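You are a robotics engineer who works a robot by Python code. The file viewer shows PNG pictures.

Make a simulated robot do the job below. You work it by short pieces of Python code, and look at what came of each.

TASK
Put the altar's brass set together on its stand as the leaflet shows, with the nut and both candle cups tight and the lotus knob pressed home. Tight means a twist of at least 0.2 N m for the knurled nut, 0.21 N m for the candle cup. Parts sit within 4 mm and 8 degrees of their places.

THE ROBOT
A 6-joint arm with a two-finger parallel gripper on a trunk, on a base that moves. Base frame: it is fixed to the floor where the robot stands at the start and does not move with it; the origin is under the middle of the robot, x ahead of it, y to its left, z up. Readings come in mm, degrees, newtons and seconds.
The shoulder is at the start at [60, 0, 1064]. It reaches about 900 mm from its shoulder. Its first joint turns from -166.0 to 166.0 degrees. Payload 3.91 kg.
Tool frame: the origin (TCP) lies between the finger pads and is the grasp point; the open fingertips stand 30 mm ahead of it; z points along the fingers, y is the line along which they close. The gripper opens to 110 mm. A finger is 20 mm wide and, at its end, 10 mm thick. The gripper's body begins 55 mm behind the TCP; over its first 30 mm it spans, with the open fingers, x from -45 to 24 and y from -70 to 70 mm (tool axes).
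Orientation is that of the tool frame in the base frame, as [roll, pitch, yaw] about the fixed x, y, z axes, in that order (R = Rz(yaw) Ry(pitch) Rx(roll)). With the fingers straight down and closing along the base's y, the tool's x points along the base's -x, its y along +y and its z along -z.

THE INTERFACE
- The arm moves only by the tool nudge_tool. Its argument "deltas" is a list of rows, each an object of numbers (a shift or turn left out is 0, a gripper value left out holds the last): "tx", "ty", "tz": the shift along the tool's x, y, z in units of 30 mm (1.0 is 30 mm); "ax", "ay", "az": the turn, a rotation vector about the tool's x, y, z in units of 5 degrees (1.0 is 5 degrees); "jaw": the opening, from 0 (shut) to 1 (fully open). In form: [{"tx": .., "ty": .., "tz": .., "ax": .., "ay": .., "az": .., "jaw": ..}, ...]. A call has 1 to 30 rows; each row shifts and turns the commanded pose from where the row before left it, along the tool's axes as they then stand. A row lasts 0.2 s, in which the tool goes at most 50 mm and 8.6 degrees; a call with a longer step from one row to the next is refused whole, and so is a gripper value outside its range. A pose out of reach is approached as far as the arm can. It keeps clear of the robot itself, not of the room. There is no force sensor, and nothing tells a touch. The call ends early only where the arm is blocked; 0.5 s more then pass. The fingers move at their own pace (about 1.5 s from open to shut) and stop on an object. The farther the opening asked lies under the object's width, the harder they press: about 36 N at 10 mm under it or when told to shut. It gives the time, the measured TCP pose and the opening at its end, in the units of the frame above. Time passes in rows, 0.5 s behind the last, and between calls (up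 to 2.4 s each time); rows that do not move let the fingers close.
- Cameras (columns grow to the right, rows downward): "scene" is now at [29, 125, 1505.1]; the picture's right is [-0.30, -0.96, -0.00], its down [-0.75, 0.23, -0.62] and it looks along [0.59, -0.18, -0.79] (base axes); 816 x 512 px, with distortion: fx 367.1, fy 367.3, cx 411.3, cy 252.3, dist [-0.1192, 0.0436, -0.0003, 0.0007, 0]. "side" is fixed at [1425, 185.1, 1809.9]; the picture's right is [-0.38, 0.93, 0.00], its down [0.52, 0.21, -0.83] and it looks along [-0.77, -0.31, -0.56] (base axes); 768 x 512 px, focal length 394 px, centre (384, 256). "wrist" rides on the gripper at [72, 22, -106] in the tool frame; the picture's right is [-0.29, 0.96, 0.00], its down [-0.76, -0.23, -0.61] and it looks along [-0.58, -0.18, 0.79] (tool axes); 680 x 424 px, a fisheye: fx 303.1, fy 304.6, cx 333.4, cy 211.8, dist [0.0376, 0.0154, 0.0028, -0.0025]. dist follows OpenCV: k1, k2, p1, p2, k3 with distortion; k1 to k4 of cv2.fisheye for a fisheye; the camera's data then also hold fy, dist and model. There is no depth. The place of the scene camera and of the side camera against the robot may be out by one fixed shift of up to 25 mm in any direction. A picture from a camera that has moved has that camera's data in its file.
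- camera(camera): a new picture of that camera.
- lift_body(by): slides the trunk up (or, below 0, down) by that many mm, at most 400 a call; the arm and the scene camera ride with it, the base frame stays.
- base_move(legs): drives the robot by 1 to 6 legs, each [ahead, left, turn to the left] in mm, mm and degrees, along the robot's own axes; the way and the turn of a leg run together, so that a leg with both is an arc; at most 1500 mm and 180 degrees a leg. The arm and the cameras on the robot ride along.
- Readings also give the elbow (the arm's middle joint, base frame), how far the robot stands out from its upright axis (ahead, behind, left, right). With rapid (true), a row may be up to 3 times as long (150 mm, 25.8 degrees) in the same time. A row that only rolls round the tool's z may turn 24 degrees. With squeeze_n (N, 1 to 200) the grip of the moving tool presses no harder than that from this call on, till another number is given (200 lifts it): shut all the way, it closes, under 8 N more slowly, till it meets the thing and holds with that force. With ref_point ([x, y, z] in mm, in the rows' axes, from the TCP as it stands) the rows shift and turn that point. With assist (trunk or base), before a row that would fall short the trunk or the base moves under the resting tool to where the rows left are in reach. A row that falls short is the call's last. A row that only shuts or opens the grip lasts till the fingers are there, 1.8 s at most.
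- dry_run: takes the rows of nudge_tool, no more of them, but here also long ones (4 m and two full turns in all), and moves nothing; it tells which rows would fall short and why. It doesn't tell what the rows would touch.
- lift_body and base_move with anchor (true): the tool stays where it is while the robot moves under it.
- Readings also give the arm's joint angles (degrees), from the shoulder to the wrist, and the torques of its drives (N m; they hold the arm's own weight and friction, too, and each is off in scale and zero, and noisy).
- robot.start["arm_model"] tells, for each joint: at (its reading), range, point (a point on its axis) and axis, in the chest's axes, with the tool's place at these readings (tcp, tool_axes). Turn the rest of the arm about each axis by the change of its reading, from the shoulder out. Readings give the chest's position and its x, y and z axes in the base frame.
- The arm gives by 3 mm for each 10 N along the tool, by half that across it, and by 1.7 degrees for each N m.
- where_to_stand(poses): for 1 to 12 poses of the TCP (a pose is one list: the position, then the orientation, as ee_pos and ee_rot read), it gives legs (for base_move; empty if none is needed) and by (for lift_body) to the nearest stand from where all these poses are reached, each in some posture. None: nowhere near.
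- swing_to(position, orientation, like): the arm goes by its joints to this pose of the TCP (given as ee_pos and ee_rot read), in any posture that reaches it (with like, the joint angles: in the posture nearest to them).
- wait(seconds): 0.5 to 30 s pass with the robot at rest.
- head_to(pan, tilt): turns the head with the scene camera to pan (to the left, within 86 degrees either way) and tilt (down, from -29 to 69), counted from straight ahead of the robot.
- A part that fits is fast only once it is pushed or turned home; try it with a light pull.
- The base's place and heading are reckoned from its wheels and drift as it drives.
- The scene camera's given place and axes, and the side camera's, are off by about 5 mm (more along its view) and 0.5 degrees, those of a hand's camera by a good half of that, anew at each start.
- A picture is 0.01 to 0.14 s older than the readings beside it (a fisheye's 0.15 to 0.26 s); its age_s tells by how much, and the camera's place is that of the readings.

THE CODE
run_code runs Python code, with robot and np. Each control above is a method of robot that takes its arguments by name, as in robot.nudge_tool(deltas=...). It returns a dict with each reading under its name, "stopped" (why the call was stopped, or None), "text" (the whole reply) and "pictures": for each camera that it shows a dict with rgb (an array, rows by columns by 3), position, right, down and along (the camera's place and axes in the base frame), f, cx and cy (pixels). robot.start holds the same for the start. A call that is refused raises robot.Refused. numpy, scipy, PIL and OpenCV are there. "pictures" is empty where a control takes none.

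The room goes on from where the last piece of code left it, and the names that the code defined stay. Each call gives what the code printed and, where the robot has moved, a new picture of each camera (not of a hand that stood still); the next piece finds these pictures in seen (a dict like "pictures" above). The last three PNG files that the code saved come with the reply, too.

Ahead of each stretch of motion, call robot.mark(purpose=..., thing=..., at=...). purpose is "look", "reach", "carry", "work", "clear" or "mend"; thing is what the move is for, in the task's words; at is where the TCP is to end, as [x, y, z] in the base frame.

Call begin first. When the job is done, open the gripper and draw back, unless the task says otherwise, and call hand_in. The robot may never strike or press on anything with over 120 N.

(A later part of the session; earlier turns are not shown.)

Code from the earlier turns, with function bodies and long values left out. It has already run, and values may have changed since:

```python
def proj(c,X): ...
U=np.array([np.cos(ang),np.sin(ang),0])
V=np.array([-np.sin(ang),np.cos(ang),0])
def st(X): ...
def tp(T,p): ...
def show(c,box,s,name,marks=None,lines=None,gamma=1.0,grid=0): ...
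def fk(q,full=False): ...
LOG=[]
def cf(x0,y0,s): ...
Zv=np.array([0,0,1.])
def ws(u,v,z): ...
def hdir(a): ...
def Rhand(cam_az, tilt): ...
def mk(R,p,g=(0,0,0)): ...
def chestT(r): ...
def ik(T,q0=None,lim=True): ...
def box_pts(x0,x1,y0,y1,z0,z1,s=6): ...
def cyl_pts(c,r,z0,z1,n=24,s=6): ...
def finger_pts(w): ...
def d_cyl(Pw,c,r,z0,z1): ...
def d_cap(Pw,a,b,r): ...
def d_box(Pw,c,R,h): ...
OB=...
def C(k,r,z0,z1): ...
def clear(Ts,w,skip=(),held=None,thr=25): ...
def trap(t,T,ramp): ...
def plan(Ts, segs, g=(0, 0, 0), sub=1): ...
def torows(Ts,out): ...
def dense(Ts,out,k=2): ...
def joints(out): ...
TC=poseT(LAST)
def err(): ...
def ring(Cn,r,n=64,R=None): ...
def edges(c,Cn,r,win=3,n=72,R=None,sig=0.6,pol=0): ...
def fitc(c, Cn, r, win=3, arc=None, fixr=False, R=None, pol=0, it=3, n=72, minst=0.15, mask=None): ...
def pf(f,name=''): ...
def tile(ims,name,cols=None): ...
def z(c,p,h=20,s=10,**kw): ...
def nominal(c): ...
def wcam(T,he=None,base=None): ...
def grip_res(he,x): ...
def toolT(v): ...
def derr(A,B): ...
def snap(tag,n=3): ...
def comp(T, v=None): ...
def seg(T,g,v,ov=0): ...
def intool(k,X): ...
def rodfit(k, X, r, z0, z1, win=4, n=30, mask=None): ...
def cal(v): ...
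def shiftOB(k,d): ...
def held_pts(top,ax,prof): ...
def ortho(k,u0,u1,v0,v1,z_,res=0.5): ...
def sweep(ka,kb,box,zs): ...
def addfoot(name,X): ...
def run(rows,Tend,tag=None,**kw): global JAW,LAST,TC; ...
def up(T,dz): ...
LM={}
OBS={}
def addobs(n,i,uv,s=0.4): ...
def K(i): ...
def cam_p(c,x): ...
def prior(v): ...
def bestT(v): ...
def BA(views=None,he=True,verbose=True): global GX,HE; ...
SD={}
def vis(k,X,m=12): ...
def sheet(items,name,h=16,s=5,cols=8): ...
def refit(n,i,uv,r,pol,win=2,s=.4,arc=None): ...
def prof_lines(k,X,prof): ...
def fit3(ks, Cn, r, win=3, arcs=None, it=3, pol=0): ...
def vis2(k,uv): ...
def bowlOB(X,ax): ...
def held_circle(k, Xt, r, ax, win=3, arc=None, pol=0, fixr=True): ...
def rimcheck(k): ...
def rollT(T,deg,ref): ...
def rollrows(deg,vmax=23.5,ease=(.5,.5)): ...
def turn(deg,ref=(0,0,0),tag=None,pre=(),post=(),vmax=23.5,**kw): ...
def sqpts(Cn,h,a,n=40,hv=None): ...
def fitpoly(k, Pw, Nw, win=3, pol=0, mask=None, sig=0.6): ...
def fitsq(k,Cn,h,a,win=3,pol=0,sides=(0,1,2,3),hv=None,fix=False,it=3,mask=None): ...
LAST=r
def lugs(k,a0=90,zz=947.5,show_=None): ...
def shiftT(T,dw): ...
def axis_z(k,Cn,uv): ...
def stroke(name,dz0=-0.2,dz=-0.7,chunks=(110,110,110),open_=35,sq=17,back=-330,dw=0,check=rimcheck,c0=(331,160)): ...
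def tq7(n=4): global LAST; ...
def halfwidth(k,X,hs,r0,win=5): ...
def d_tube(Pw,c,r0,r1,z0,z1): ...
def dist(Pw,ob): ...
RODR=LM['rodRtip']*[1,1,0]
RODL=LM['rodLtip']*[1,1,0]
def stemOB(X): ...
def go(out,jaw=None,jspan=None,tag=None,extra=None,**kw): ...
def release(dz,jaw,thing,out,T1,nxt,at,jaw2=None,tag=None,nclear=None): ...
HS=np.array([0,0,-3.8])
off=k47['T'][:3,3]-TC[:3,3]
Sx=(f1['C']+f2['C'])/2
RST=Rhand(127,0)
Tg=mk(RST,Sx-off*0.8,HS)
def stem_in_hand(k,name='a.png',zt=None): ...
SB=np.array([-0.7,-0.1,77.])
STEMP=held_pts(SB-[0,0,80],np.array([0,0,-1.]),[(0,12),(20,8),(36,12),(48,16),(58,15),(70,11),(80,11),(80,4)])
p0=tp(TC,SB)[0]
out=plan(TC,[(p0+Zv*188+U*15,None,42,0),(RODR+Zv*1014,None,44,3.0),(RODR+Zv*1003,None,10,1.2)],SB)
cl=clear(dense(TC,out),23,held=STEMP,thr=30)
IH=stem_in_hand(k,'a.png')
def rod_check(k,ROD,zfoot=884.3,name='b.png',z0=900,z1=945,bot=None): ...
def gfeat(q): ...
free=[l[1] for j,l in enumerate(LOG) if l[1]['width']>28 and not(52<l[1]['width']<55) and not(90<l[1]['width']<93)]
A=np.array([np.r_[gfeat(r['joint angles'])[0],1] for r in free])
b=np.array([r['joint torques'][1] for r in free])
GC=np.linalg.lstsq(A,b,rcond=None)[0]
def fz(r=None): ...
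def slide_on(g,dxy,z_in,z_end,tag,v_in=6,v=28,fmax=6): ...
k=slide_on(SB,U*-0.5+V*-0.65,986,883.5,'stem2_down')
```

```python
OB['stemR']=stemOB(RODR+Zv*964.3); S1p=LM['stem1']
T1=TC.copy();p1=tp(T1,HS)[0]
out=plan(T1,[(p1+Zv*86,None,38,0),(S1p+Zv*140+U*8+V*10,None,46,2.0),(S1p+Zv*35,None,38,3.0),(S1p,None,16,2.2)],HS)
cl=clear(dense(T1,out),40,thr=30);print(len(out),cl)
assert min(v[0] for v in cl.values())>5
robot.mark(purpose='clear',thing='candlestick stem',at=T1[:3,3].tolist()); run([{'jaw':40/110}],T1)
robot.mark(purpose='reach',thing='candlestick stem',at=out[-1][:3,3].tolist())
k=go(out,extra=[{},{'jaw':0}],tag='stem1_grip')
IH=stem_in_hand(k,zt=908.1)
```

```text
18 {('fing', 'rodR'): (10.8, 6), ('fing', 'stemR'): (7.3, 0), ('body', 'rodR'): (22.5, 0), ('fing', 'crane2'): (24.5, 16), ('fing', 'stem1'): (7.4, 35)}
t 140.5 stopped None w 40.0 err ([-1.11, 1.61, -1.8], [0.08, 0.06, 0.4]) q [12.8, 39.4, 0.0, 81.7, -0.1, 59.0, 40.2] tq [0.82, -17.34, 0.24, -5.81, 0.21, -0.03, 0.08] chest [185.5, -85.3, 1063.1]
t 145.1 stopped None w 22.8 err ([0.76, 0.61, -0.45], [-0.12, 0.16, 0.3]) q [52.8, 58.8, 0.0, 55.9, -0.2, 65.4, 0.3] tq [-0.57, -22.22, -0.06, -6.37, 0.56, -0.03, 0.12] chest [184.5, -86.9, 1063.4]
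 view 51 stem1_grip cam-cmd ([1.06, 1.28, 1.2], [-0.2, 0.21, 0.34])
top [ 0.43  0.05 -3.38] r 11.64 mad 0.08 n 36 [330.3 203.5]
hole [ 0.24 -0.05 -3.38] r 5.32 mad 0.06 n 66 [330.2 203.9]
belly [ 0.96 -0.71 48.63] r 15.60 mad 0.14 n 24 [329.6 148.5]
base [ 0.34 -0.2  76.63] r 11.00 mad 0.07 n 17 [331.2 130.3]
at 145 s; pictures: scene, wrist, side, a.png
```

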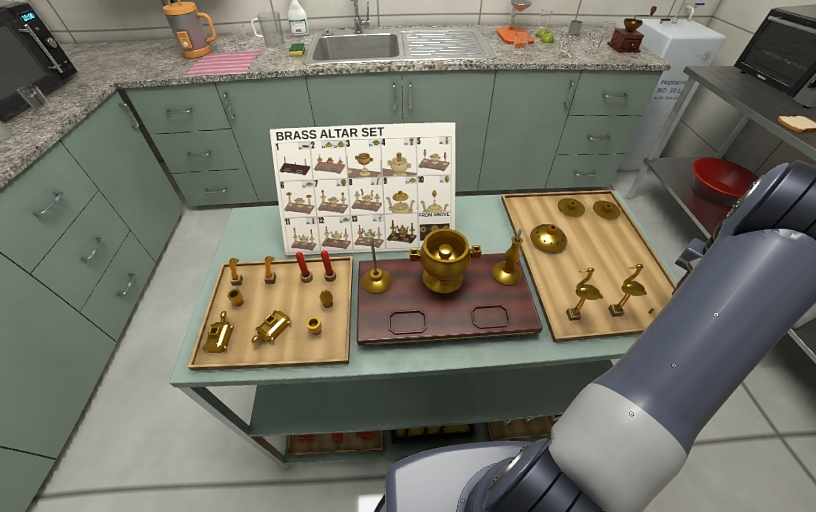

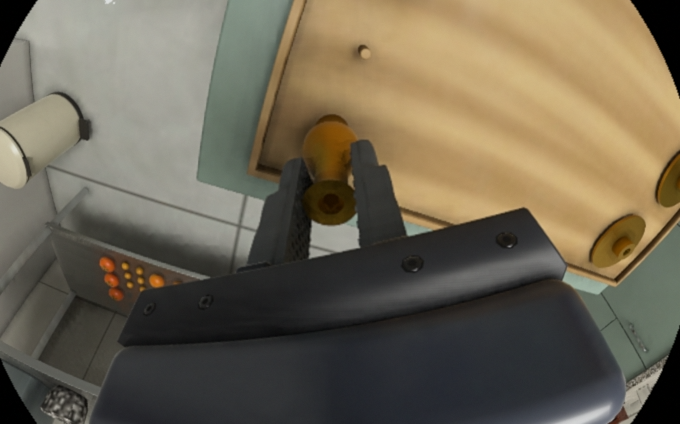

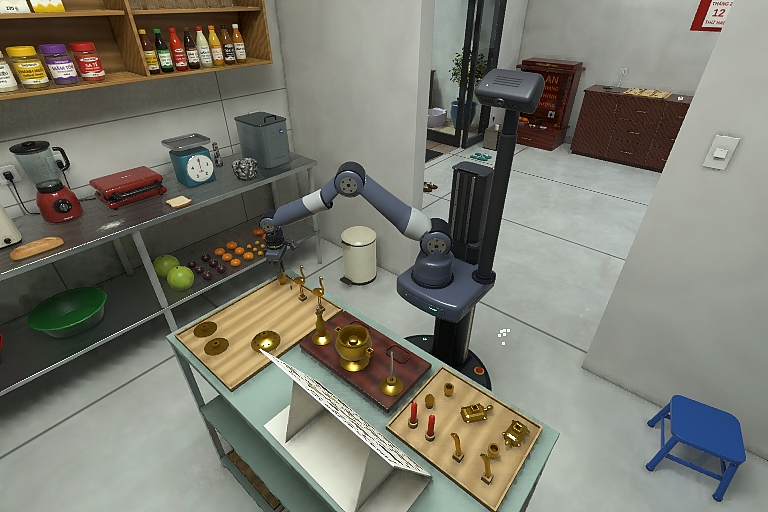

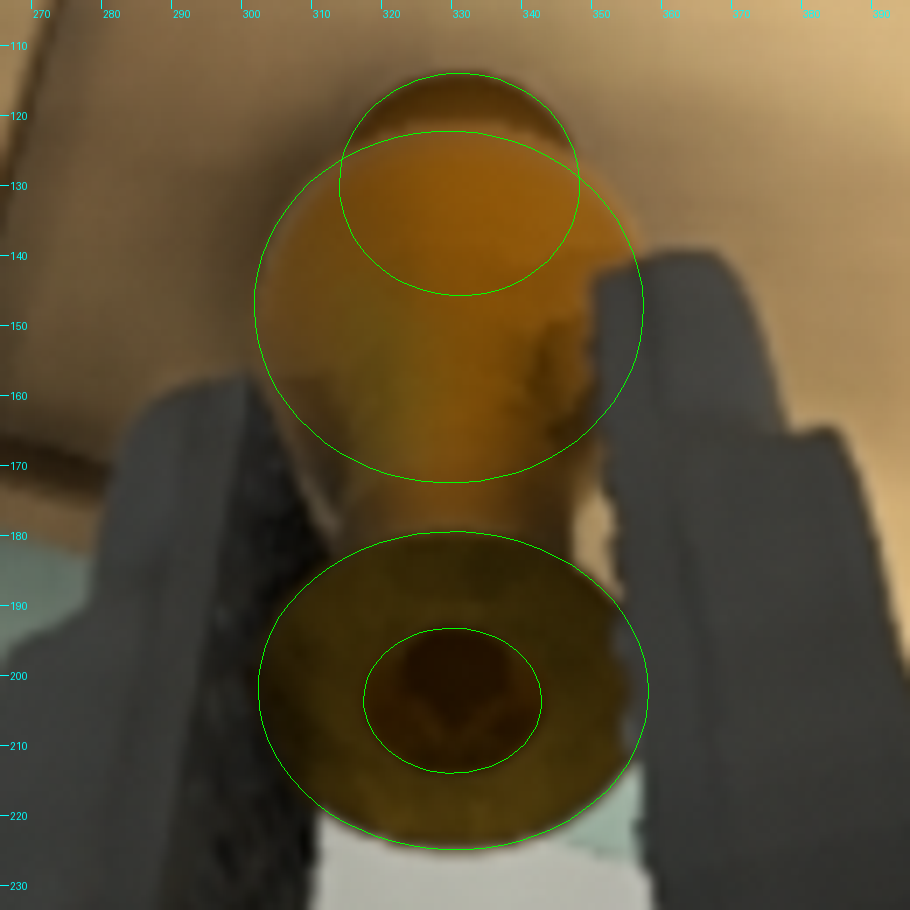

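```python
SB=np.array([0.45,-0.15,76.6]); del OB['stem1']
RSL=Rhand(215,0)
p0=tp(TC,SB)[0]
out=plan(TC,[(p0+Zv*195,None,42,0),(RODL+Zv*1020,RSL,46,3.0),(RODL+Zv*1003,None,12,1.6)],SB)
cl=clear(dense(TC,out),23,held=STEMP,thr=30);print(len(out),cl,joints(out))
assert min(v[0] for kk,v in cl.items() if kk[1] not in('table','rodL'))>14
for n,az,t in(('drip1',310,30),('drip1',315,32),('drip2',310,40),('drip2',312,42),('drip2',315,42)):
    print(n,az,t,ik(mk(Rhand(az,t),LM[n],(0,0,24)),[25,70,0,25,0,50,-150],lim=False),ik(mk(Rhand(az,t),LM[n]+Zv*60,(0,0,24)),[25,70,0,25,0,50,-150],lim=False)[0])
robot.mark(purpose='carry',thing='candlestick stem',at=mk(RSL,RODL+Zv*884.3,SB)[:3,3].tolist())
k=go(out,tag='stem1_above')
IH=stem_in_hand(k,'a.png')
ff,f=rod_check(k,RODL); print('stem bottom',st(tp(k['T'],IH[3])[0]))
```

```text
23 {('held', 'table'): (4.1, 0), ('held', 'crane2'): (27.4, 17), ('held', 'rodL'): (5.6, 45)} ('qmin', array([-21.54,  22.7 ,   0.  ,  47.4 ,  -0.03,  66.  , -13.12]), 'qmax', array([52.79, 58.08,  0.  , 80.88,  0.  , 86.29,  0.55]), 'end', array([-21.54,  34.8 ,   0.  ,  66.42,  -0.03,  78.77, -13.12]), 'step', array([5.92, 4.69, 0.  , 6.93, 0.2 , 5.31, 2.03]))
drip1 310 30 (array([  22.98,   84.52,    0.  ,   14.04,  -16.24,   55.37, -146.47]), 0.0) [  22.98   80.01    0.     13.02  -15.3    60.69 -148.23]
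drip1 315 32 (array([  23.52,   81.46,    0.  ,   21.2 ,  -15.33,   48.23, -150.91]), 0.0) [  23.52   76.65    0.     20.63  -14.21   53.43 -152.67]
drip2 310 40 (array([  30.01,   87.02,    0.  ,   12.98,  -19.  ,   43.37, -150.11]), 0.0) [  30.01   81.7     0.     13.66  -17.57   47.78 -152.15]
drip2 312 42 (array([  30.26,   84.98,    0.  ,   18.24,  -19.8 ,   37.87, -150.51]), 0.0) [  30.26   79.52    0.     19.1   -18.02   42.22 -152.82]
drip2 315 42 (array([  30.91,   84.29,    0.  ,   19.71,  -16.49,   36.03, -155.71]), 0.0) [  30.91   78.83    0.     20.54  -14.9    40.49 -157.74]
t 150.8 stopped None w 22.9 err ([-1.9, 0.87, -1.2], [0.22, 0.03, 0.1]) q [-21.3, 34.4, 0.0, 67.2, 0.2, 78.5, -13.4] tq [1.18, -17.76, -0.08, -7.92, 0.19, 0.07, 0.08] chest [187.1, -85.3, 1063.3]
 view 52 stem1_above cam-cmd ([-1.42, 0.81, -0.03], [0.07, 0.05, 0.1])
top [ 0.75  0.12 -3.8 ] r 11.57 mad 0.05 n 34 [330.2 203.5]
hole [ 0.57  0.13 -3.8 ] r 5.34 mad 0.05 n 67 [330.4 203.8]
belly [ 0.93 -0.06 48.2 ] r 15.60 mad 0.14 n 24 [330.8 148.5]
base [ 0.4  -0.11 76.2 ] r 11.00 mad 0.12 n 17 [331.3 130.4]
foot top uv [330.74, 85.55] st [2.86, 144.51, 884.3] r 13.74 mad 0.10 n 57
rod off -0.54 r 2.65 [0.061634752764257346, 0.09085519480956887] map [  2.89 145.32   0.  ]
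stem bottom [   2.42  145.54 1003.53]
at 151 s; pictures: scene, wrist, side, a.png, b.png
```

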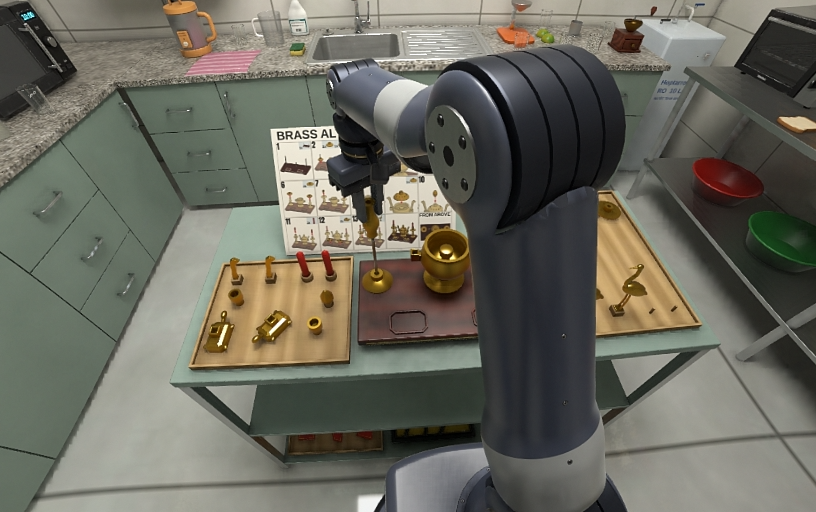

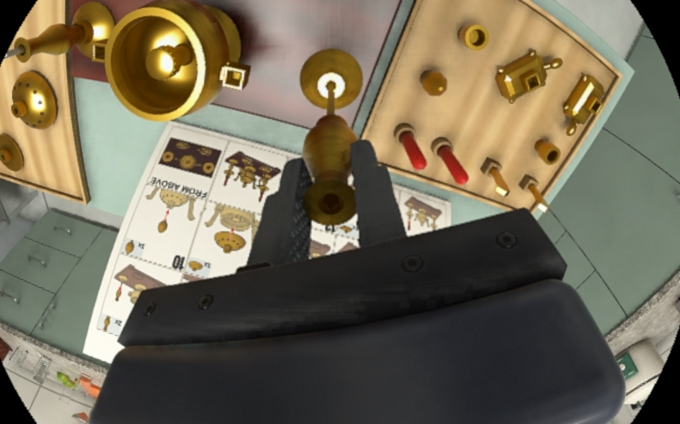

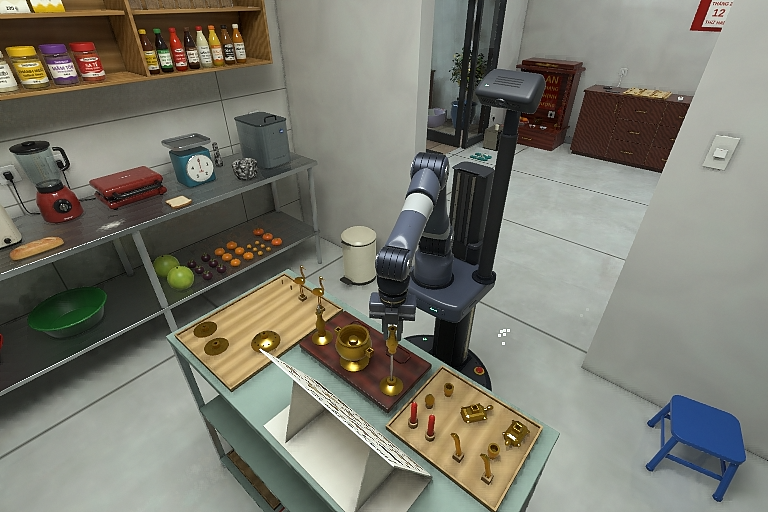

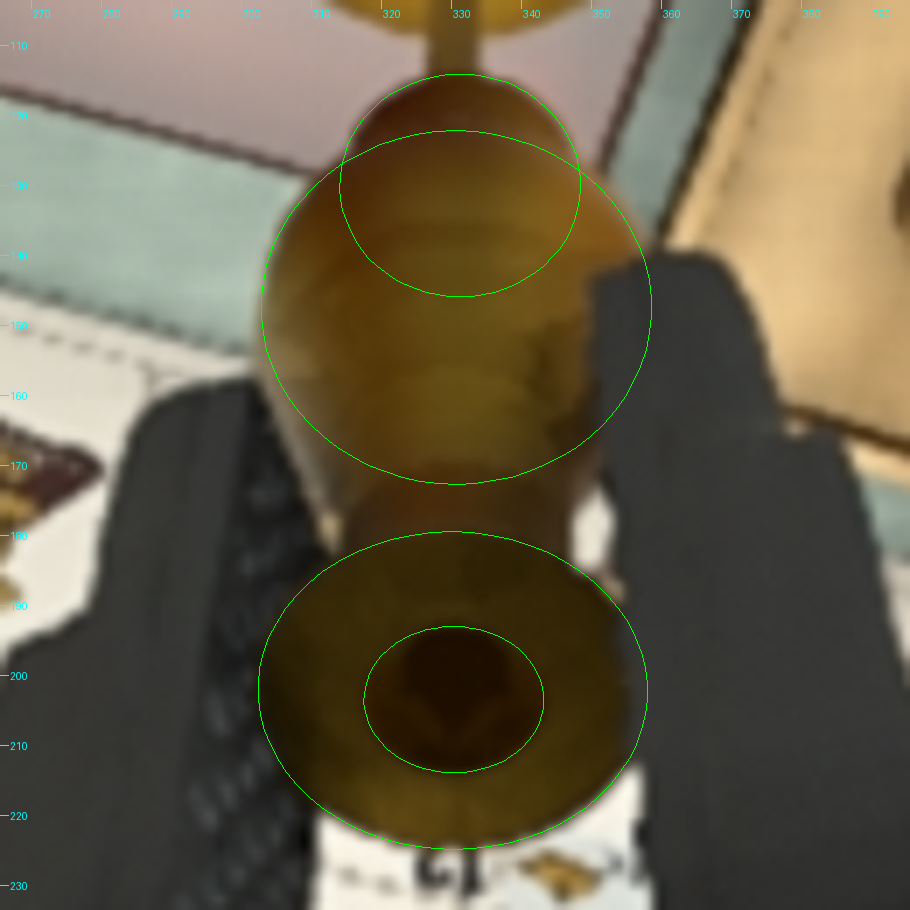

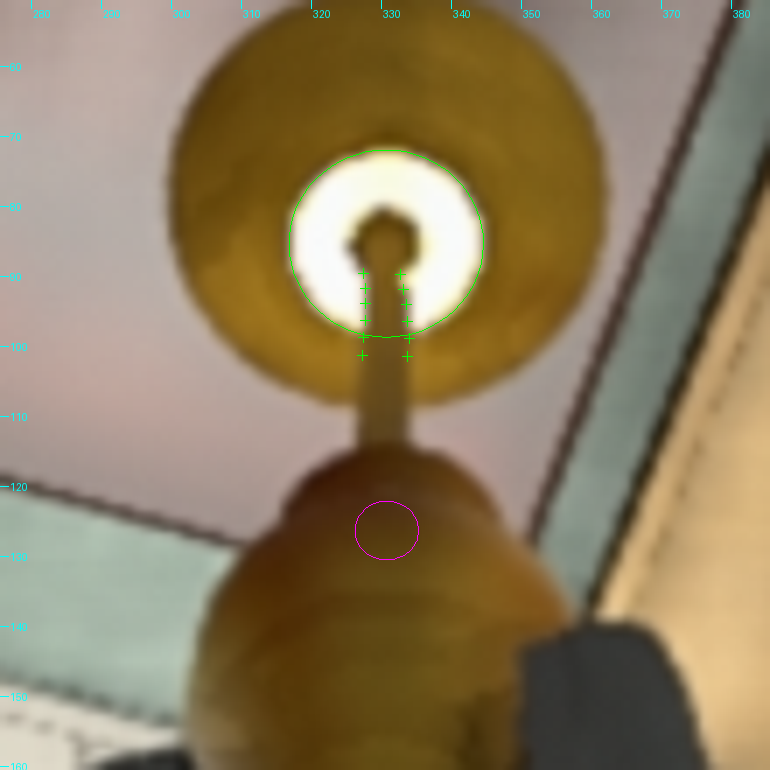

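```python
k=slide_on(SB,U*0.5+V*-0.7,986,883.8,'stem1_down')
OB['stemL']=stemOB(RODL+Zv*964.3)
D2=LM['drip2'];D1=LM['drip1'];print(st(D1),st(D2))
Cd,rd=fit3([K(16),K(17)],D2,11.5,win=3)
Cp,rp=fit3([K(16),K(17),K('S'),K('D')][:2],D2-Zv*11,38,win=4)
f=fitc(K(11),D1,11.5,win=3);pf(f,'d1 hub'); f=fitc(K(11),D1-Zv*11,38,win=4,arc=[(320,220)]);pf(f,'d1 plate')
pr=[(0,11.5),(10,11.5)]
tile([z(K(17),(131,160),50,6.6,lines=prof_lines(K(17),Cd,pr)+[proj(K(17),ring(Cp,rp))]),z(K(17),(131,160),50,6.6),z(K(11),(398,28),50,6.6,lines=prof_lines(K(11),D1,pr)),z(K(51),(620,240),40,8.2)],'a.png',2)
```

```text
t 152.4 stopped None w 22.9 err ([-2.0, 0.96, -1.9], [0.2, -0.11, 0.1]) q [-21.3, 35.1, 0.0, 69.2, 0.2, 75.6, -13.4] tq [0.37, -17.16, 0.08, -7.54, 0.22, 0.15, 0.12] chest [187.1, -85.3, 1063.4]
Fz -1.7 -0.4
t 154.3 stopped None w 22.9 err ([-1.37, 0.33, 0.6], [0.22, 0.03, 0.1]) q [-21.2, 42.4, 0.0, 76.1, 0.2, 61.5, -13.6] tq [0.33, -15.67, 0.09, -5.13, 0.06, -0.15, 0.14] chest [186.7, -85.3, 1063.5]
 view 53 stem1_down cam-cmd ([-0.93, 0.2, 0.9], [0.16, 0.05, 0.09])
Fz 4.8
[ 240.62 -395.07  849.67] [ 224.81 -495.95  848.55]
fit3 [ 222.67 -496.84  850.65] r 11.90 mad 0.29 [96, 96]
fit3 [ 224.81 -495.95  837.55] r 38.00 mad 1.10 [74, 54]
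d1 hub uv [398.42, 19.25] st [240.72, -394.86, 849.67] r 11.96 mad 0.09 n 72
d1 plate uv [397.33, 25.47] st [240.58, -394.17, 838.67] r 37.22 mad 0.08 n 53
at 154 s; pictures: scene, wrist, side, a.png
```

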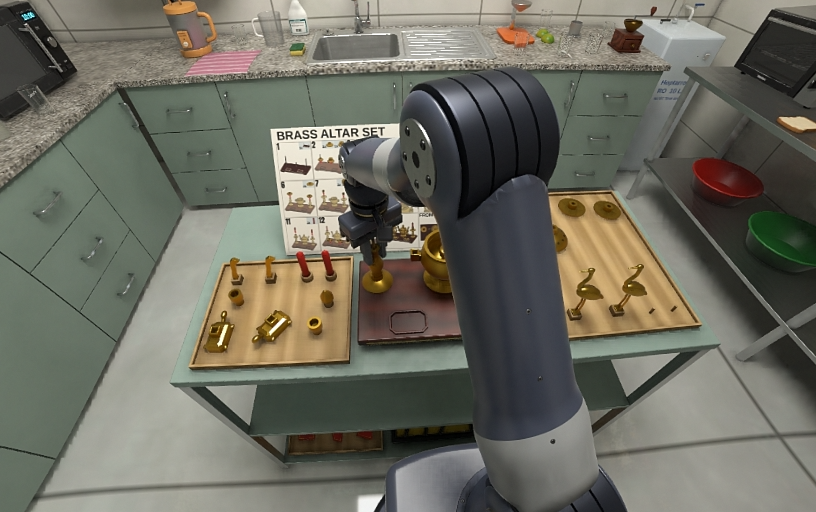

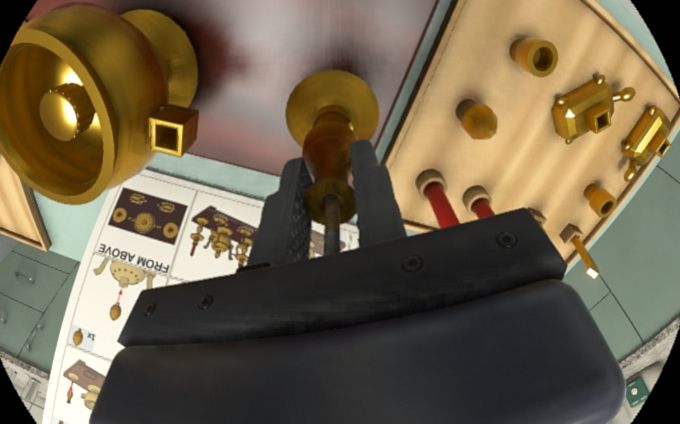

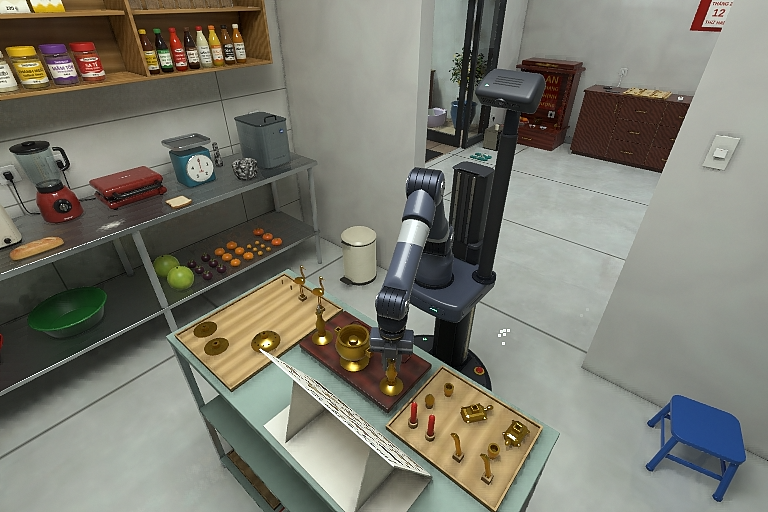

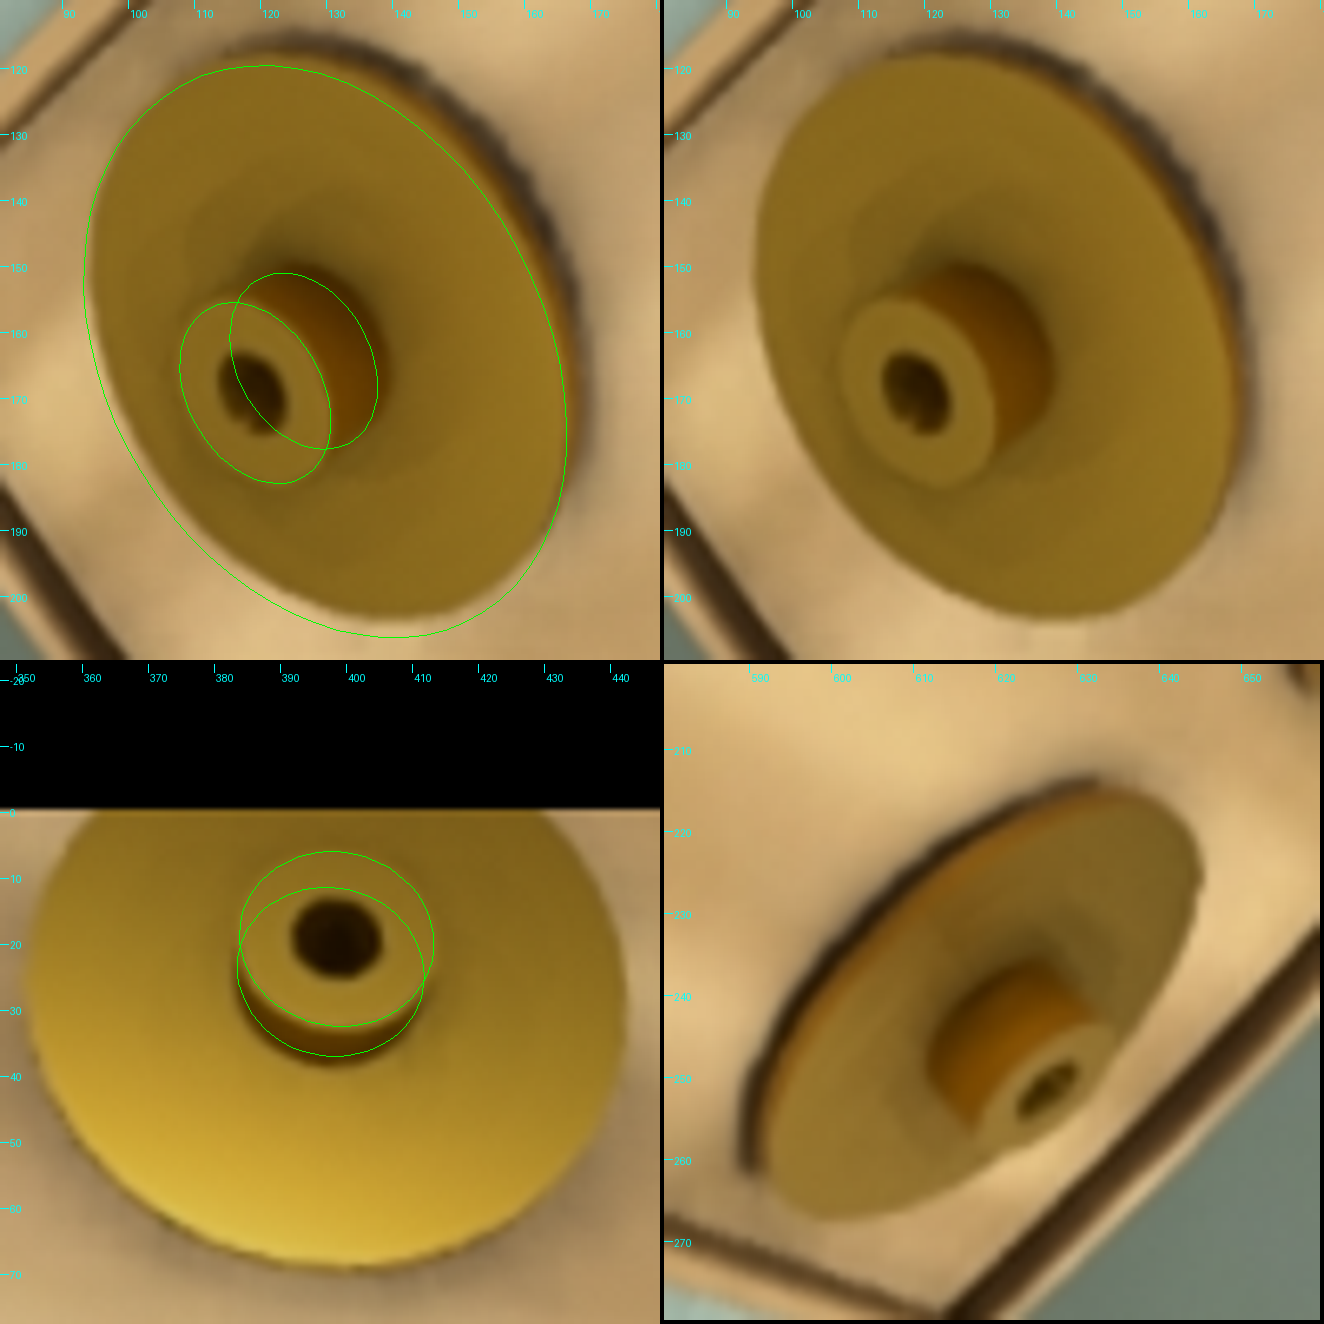

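```python
def dripOB(X): return [('cyl',X,37.5,X[2]-16,X[2]-12),('cyl',X,12,X[2]-22,X[2])]
for n in('drip1','drip2'): OB[n]=dripOB(LM[n])
OB['lid']=[('cyl',LM['lid'],49,828,845),('cyl',LM['lid'],35,828,857),('cyl',LM['lid'],12,828,875)]
HD=np.array([-1.3,0,22.5]); RD=Rhand(315,32)
T1=TC.copy();p1=tp(T1,HD)[0]
out=plan(T1,[(p1+Zv*84,None,38,0),(D1+Zv*135+hdir(135)*45,RD,46,2.0),(D1+Zv*50,None,35,3.5)],HD)
cl=clear(dense(T1,out),42,thr=40);print(len(out),cl,joints(out)); print(clear(mk(RD,D1,HD),42))
print(robot.dry_run(deltas=torows(T1,out+[mk(RD,D1+Zv*25,HD),mk(RD,D1,HD)]))['text'])
assert min(v[0] for v in cl.values())>5
k=release(0,42,'candlestick stem',out,T1,'drip plate',mk(RD,D1,HD)[:3,3],tag='drip1_pre')
f1=fitc(k,D1,12,win=4);pf(f1,'hub');f2=fitc(k,D1,5.1,win=4);pf(f2,'hole');f3=fitc(k,D1-Zv*12,37.3,win=4,arc=[(180,300),(70,110)]);pf(f3,'plate')
tile([z(k,f1['uv'],70,6,lines=[f1['line'],f2['line'],f3['line']])],'a.png')
```

```text
20 {('fing', 'rodL'): (9.4, 6), ('fing', 'bowlC'): (33.3, 16), ('fing', 'stemL'): (8.3, 1), ('body', 'rodL'): (22.5, 0)} ('qmin', array([ -21.24,   36.86,    0.  ,   20.24,  -21.18,   51.64, -152.82]), 'qmax', array([ 23.82,  77.78,   0.  ,  75.59,   0.06,  74.66, -13.44]), 'end', array([  23.82,   77.78,    0.  ,   20.24,  -14.08,   52.67, -152.82]), 'step', array([ 3.41,  6.51,  0.  ,  7.8 ,  2.92,  4.64, 11.73]))
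{('fing', 'table'): (11.7, 0), ('fing', 'drip1'): (1.0, 0)}
every row is in reach
t 154.9 stopped None w 42.0 err ([-0.89, 0.8, -1.2], [0.08, 0.06, -0.0]) q [-21.2, 42.6, 0.0, 76.2, 0.2, 61.2, -13.6] tq [0.93, -18.1, -0.13, -6.41, 0.22, 0.07, 0.09] chest [187.0, -85.3, 1063.3]
t 160.0 stopped None w 42.0 err ([-0.23, 2.82, -2.44], [0.2, 0.08, 0.05]) q [23.5, 77.3, 0.0, 21.3, -14.4, 52.3, -152.3] tq [0.53, -26.25, -0.16, -7.9, -0.11, -0.57, 0.12] chest [185.0, -85.9, 1064.8]
 view 54 drip1_pre cam-cmd ([-1.15, 4.45, -1.79], [0.11, 0.19, 0.06])
hub uv [345.86, 172.13] st [240.62, -396.18, 849.67] r 11.69 mad 0.08 n 32
hole uv [346.27, 171.71] st [240.53, -396.55, 849.67] r 5.04 mad 0.07 n 72
plate uv [347.94, 171.36] st [240.92, -396.78, 837.67] r 37.56 mad 0.09 n 32
at 160 s; pictures: scene, wrist, side, a.png
```

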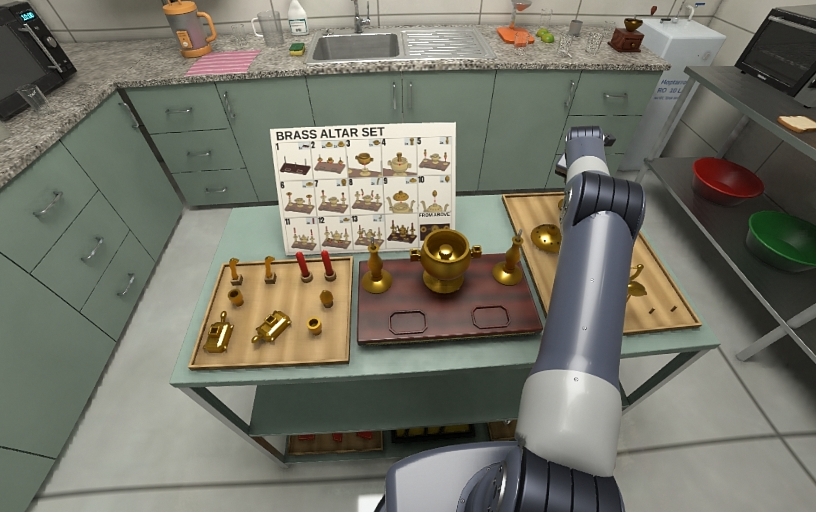

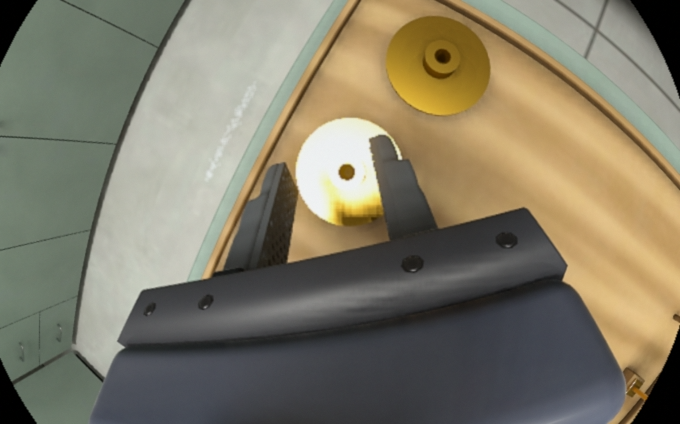

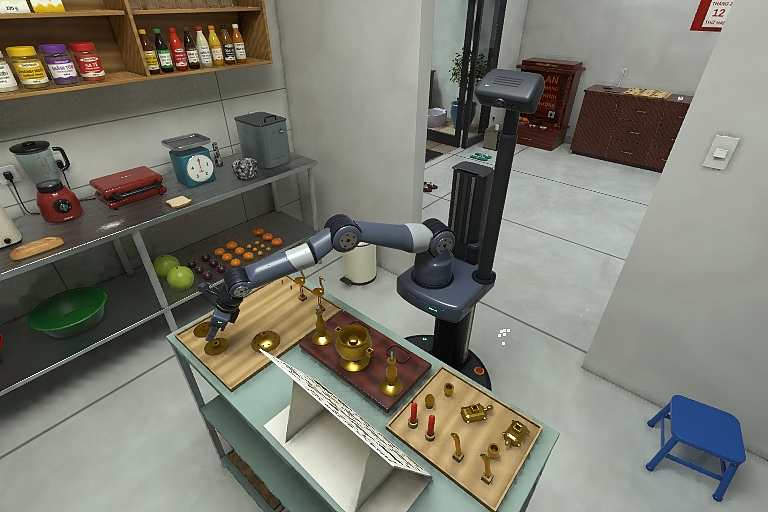

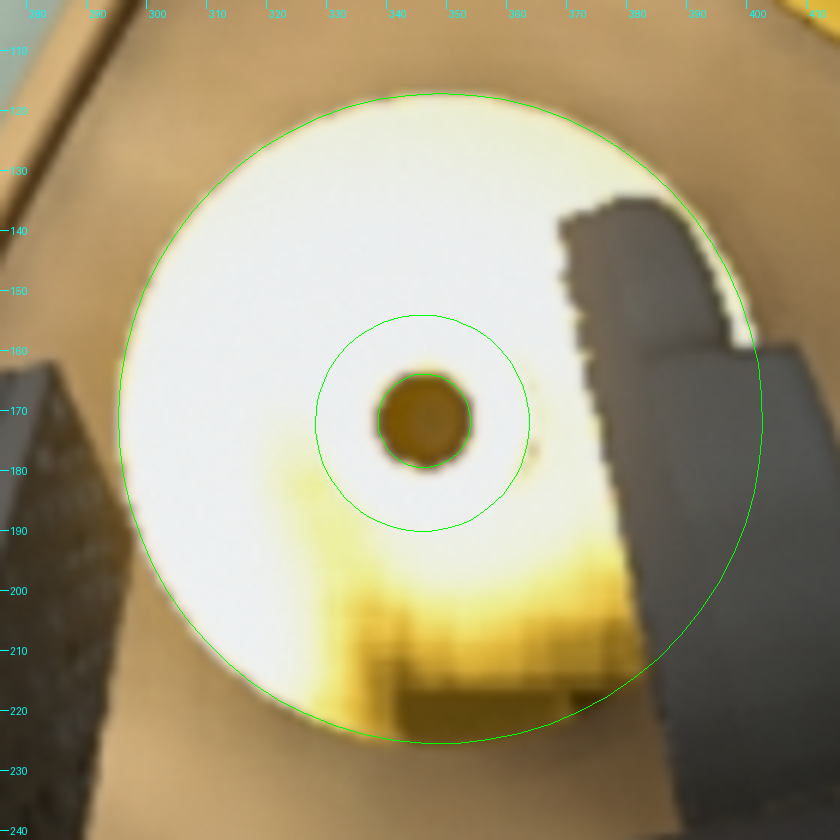

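```python
items=[]
addobs('drip1',54,f2['uv'],.35); refit('drip2',54,(442,56),5.1,1,3); refit('drip2',17,(118.5,169),5.1,1,2); refit('drip2',51,(626,251.5),5.1,1,2,.6)
refit('stem2',47,(330,147.9),5.1,1,2); refit('stem1',51,(330.2,203.9),5.3,1,2,1.0); refit('lid',47,(648,141),5,1,2,.7)
BA(verbose=False); k=K(54)
for n in('drip1','drip2','lid'): print(n,st(LM[n]),SD[n])
D1=LM['drip1'];D2=LM['drip2']; print(derr(k['T'],TC)); sheet(items,'b.png')
off=k['T'][:3,3]-TC[:3,3]; f2=fitc(k,D1,5.1,win=3);pf(f2)
out=plan(TC,[(f2['C']-off*0.8,None,20,0)],HD)
k=go(out,extra=[{},{'jaw':0}],tag='drip1_grip')
def drip_in_hand(k,H,name='a.png'):
    top=tp(k['T'],H)[0]
    f2=fitc(k,top,5.1,win=5);f3=fitc(k,top-Zv*12,37.5,win=5,arc=[(180,300),(70,110)])
    for f,n in((f2,'hole'),(f3,'plate')): print(n,intool(k,f['C']),st(f['C']),'r %.2f mad %.2f n %d'%(f['r'],f['mad'],f['n']),f['uv'].round(1))
    show(k,(250,90,480,250),5,name,lines=[f2['line'],f3['line']]); return intool(k,f2['C']),intool(k,f3['C'])
HD1,_=drip_in_hand(k,HD); print('Fz',fz())
```

```text
rms 0.5 HE [-1.29  1.16  0.52  0.09 -0.11  0.26] sd [0.37 0.22 0.63 0.05 0.09 0.05] bad []
drip1 [ 240.86 -395.93  847.6 ] [0.4  0.45 1.27]
drip2 [ 224.99 -496.62  847.7 ] [0.46 0.47 0.93]
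lid [ 124.74 -289.71  874.31] [0.47 0.39 0.97]
([0.12, 1.65, -0.57], [0.17, 0.14, 0.06])
 uv [346.27, 171.71] st [240.87, -395.98, 847.6] r 5.08 mad 0.07 n 72
t 162.2 stopped None w 23.2 err ([-0.63, 1.29, -1.23], [0.08, 0.2, -0.05]) q [23.8, 82.2, 0.0, 20.0, -14.9, 48.8, -151.5] tq [1.27, -25.69, 0.2, -8.07, 0.02, -0.45, 0.04] chest [184.9, -86.0, 1064.8]
 view 55 drip1_grip cam-cmd ([0.41, 2.65, 0.43], [0.19, 0.27, 0.14])
hole [-1.77 -0.09 22.21] [ 240.63 -396.32  848.23] r 5.13 mad 0.10 n 72 [331.9 176.4]
plate [-8.12 -0.   32.39] [ 240.53 -396.35  836.23] r 37.70 mad 0.06 n 31 [335.7 176.3]
Fz 1.6
at 162 s; pictures: scene, wrist, side, b.png, a.png
```

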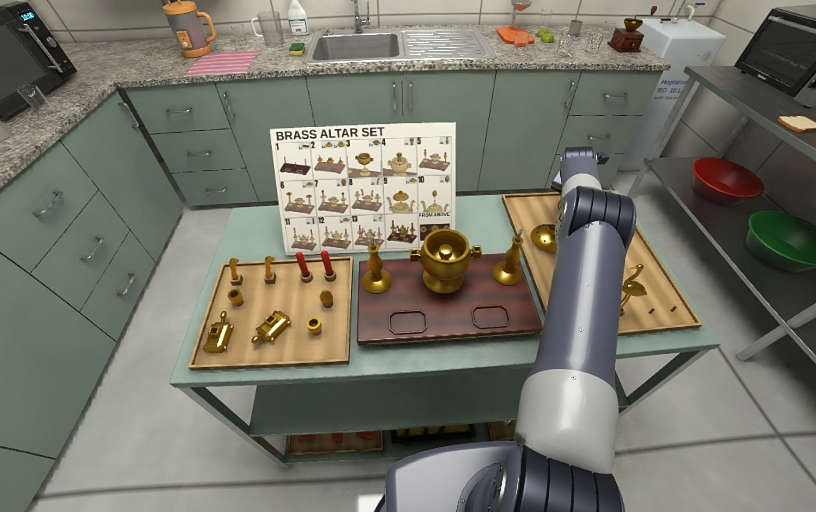

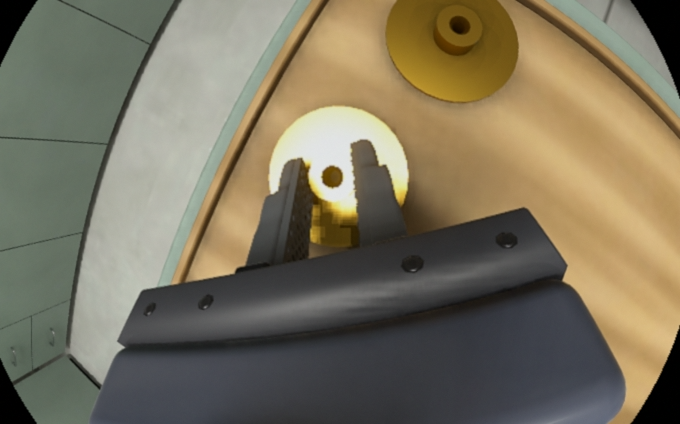

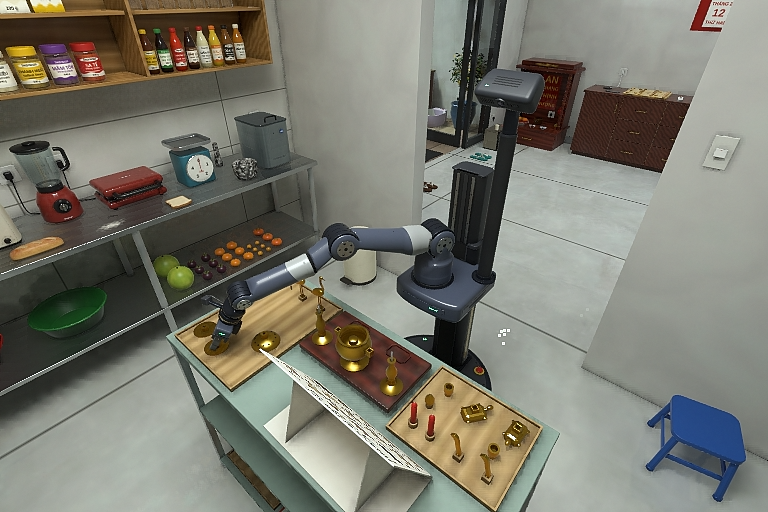

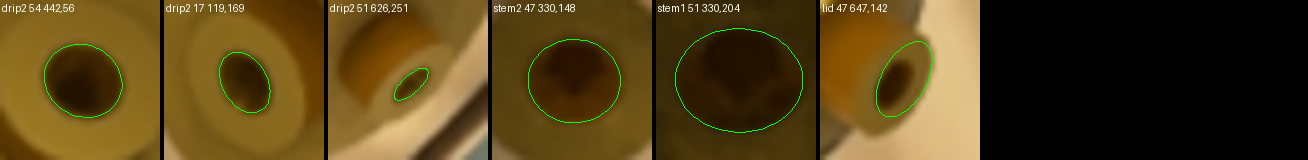

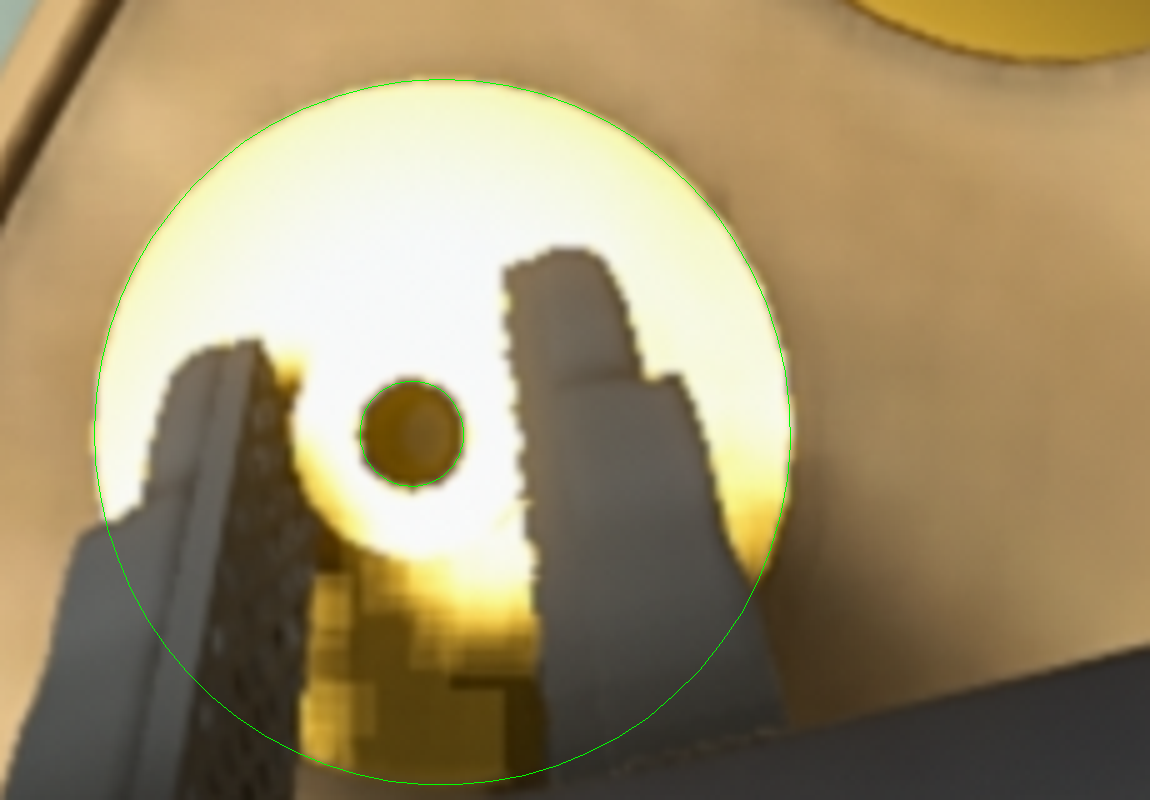

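```python
del OBS[('lid',47)]; del OB['drip1']
DRP=held_pts(HD1,RD.T@Zv,[(0,12),(12,25),(12,37.5),(16,37.5),(20,12),(20,4)])
p0=tp(TC,HD1)[0]
out=plan(TC,[(p0+Zv*40,None,25,0),(RODR+Zv*1036+hdir(-45)*70,None,42,2.0),(RODR+Zv*1032,None,30,2.8),(RODR+Zv*1019.5,None,10,1.5)],HD1)
cl=clear(dense(TC,out),23,held=DRP,thr=30);print(len(out),cl,joints(out))
assert min(v[0] for kk,v in cl.items() if kk[1] not in('table','rodR'))>14
print([st(tp(T,HD1)[0]).round(0).tolist() for T in out[-8:]])
```

```text
14 {('fing', 'table'): (14.0, 0), ('held', 'table'): (5.0, 0), ('held', 'drip2'): (25.7, 0), ('held', 'rodR'): (2.5, 27), ('fing', 'rodR'): (14.1, 27)} ('qmin', array([   3.42,   22.45,    0.  ,   19.33,  -34.01,   38.76, -151.76]), 'qmax', array([  23.84,   81.95,    0.  ,   97.96,  -14.76,   50.01, -115.12]), 'end', array([   3.42,   22.92,    0.  ,   97.96,  -34.01,   39.27, -115.12]), 'step', array([ 3.02,  7.49,  0.  , 11.97,  2.2 ,  3.94,  4.51]))
[[126.0, -274.0, 979.0], [100.0, -247.0, 999.0], [74.0, -219.0, 1018.0], [47.0, -190.0, 1030.0], [22.0, -165.0, 1033.0], [8.0, -151.0, 1031.0], [4.0, -147.0, 1023.0], [4.0, -147.0, 1019.0]]
at 162 s; pictures: none, as the robot has not moved
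```

```python
robot.mark(purpose='carry',thing='drip plate',at=mk(RD,RODR+Zv*984,HD1)[:3,3].tolist())
k=go(out,tag='drip1_above')
h,pl=drip_in_hand(k,HD1); print('Fz',fz())
tile([z(k,proj(k,tp(k['T'],h)[0])[0],15,20,lines=[(proj(k,ring(RODR+Zv*995.5,2.2)),1),proj(k,ring(tp(k['T'],h)[0]*[1,1,0]+Zv*995.5,2.2))],gamma=.7)],'b.png')
```

```text
t 166.2 stopped None w 23.1 err ([-1.06, 1.55, -0.17], [-0.07, -0.07, 0.1]) q [3.4, 22.7, 0.0, 98.2, -33.9, 39.3, -115.2] tq [0.94, -12.92, 0.12, -7.52, -0.32, -0.43, 0.07] chest [186.4, -84.9, 1063.6]
 view 56 drip1_above cam-cmd ([-1.25, 2.47, -0.35], [0.05, 0.23, 0.09])
hole [-1.77  0.   22.21] [   3.42 -146.31 1019.78] r 5.15 mad 0.07 n 72 [332.1 176.3]
plate [-7.93  0.12 32.51] [   3.48 -146.56 1007.78] r 37.65 mad 0.11 n 32 [335.8 175.8]
Fz -1.0
at 166 s; pictures: scene, wrist, side, a.png, b.png
```

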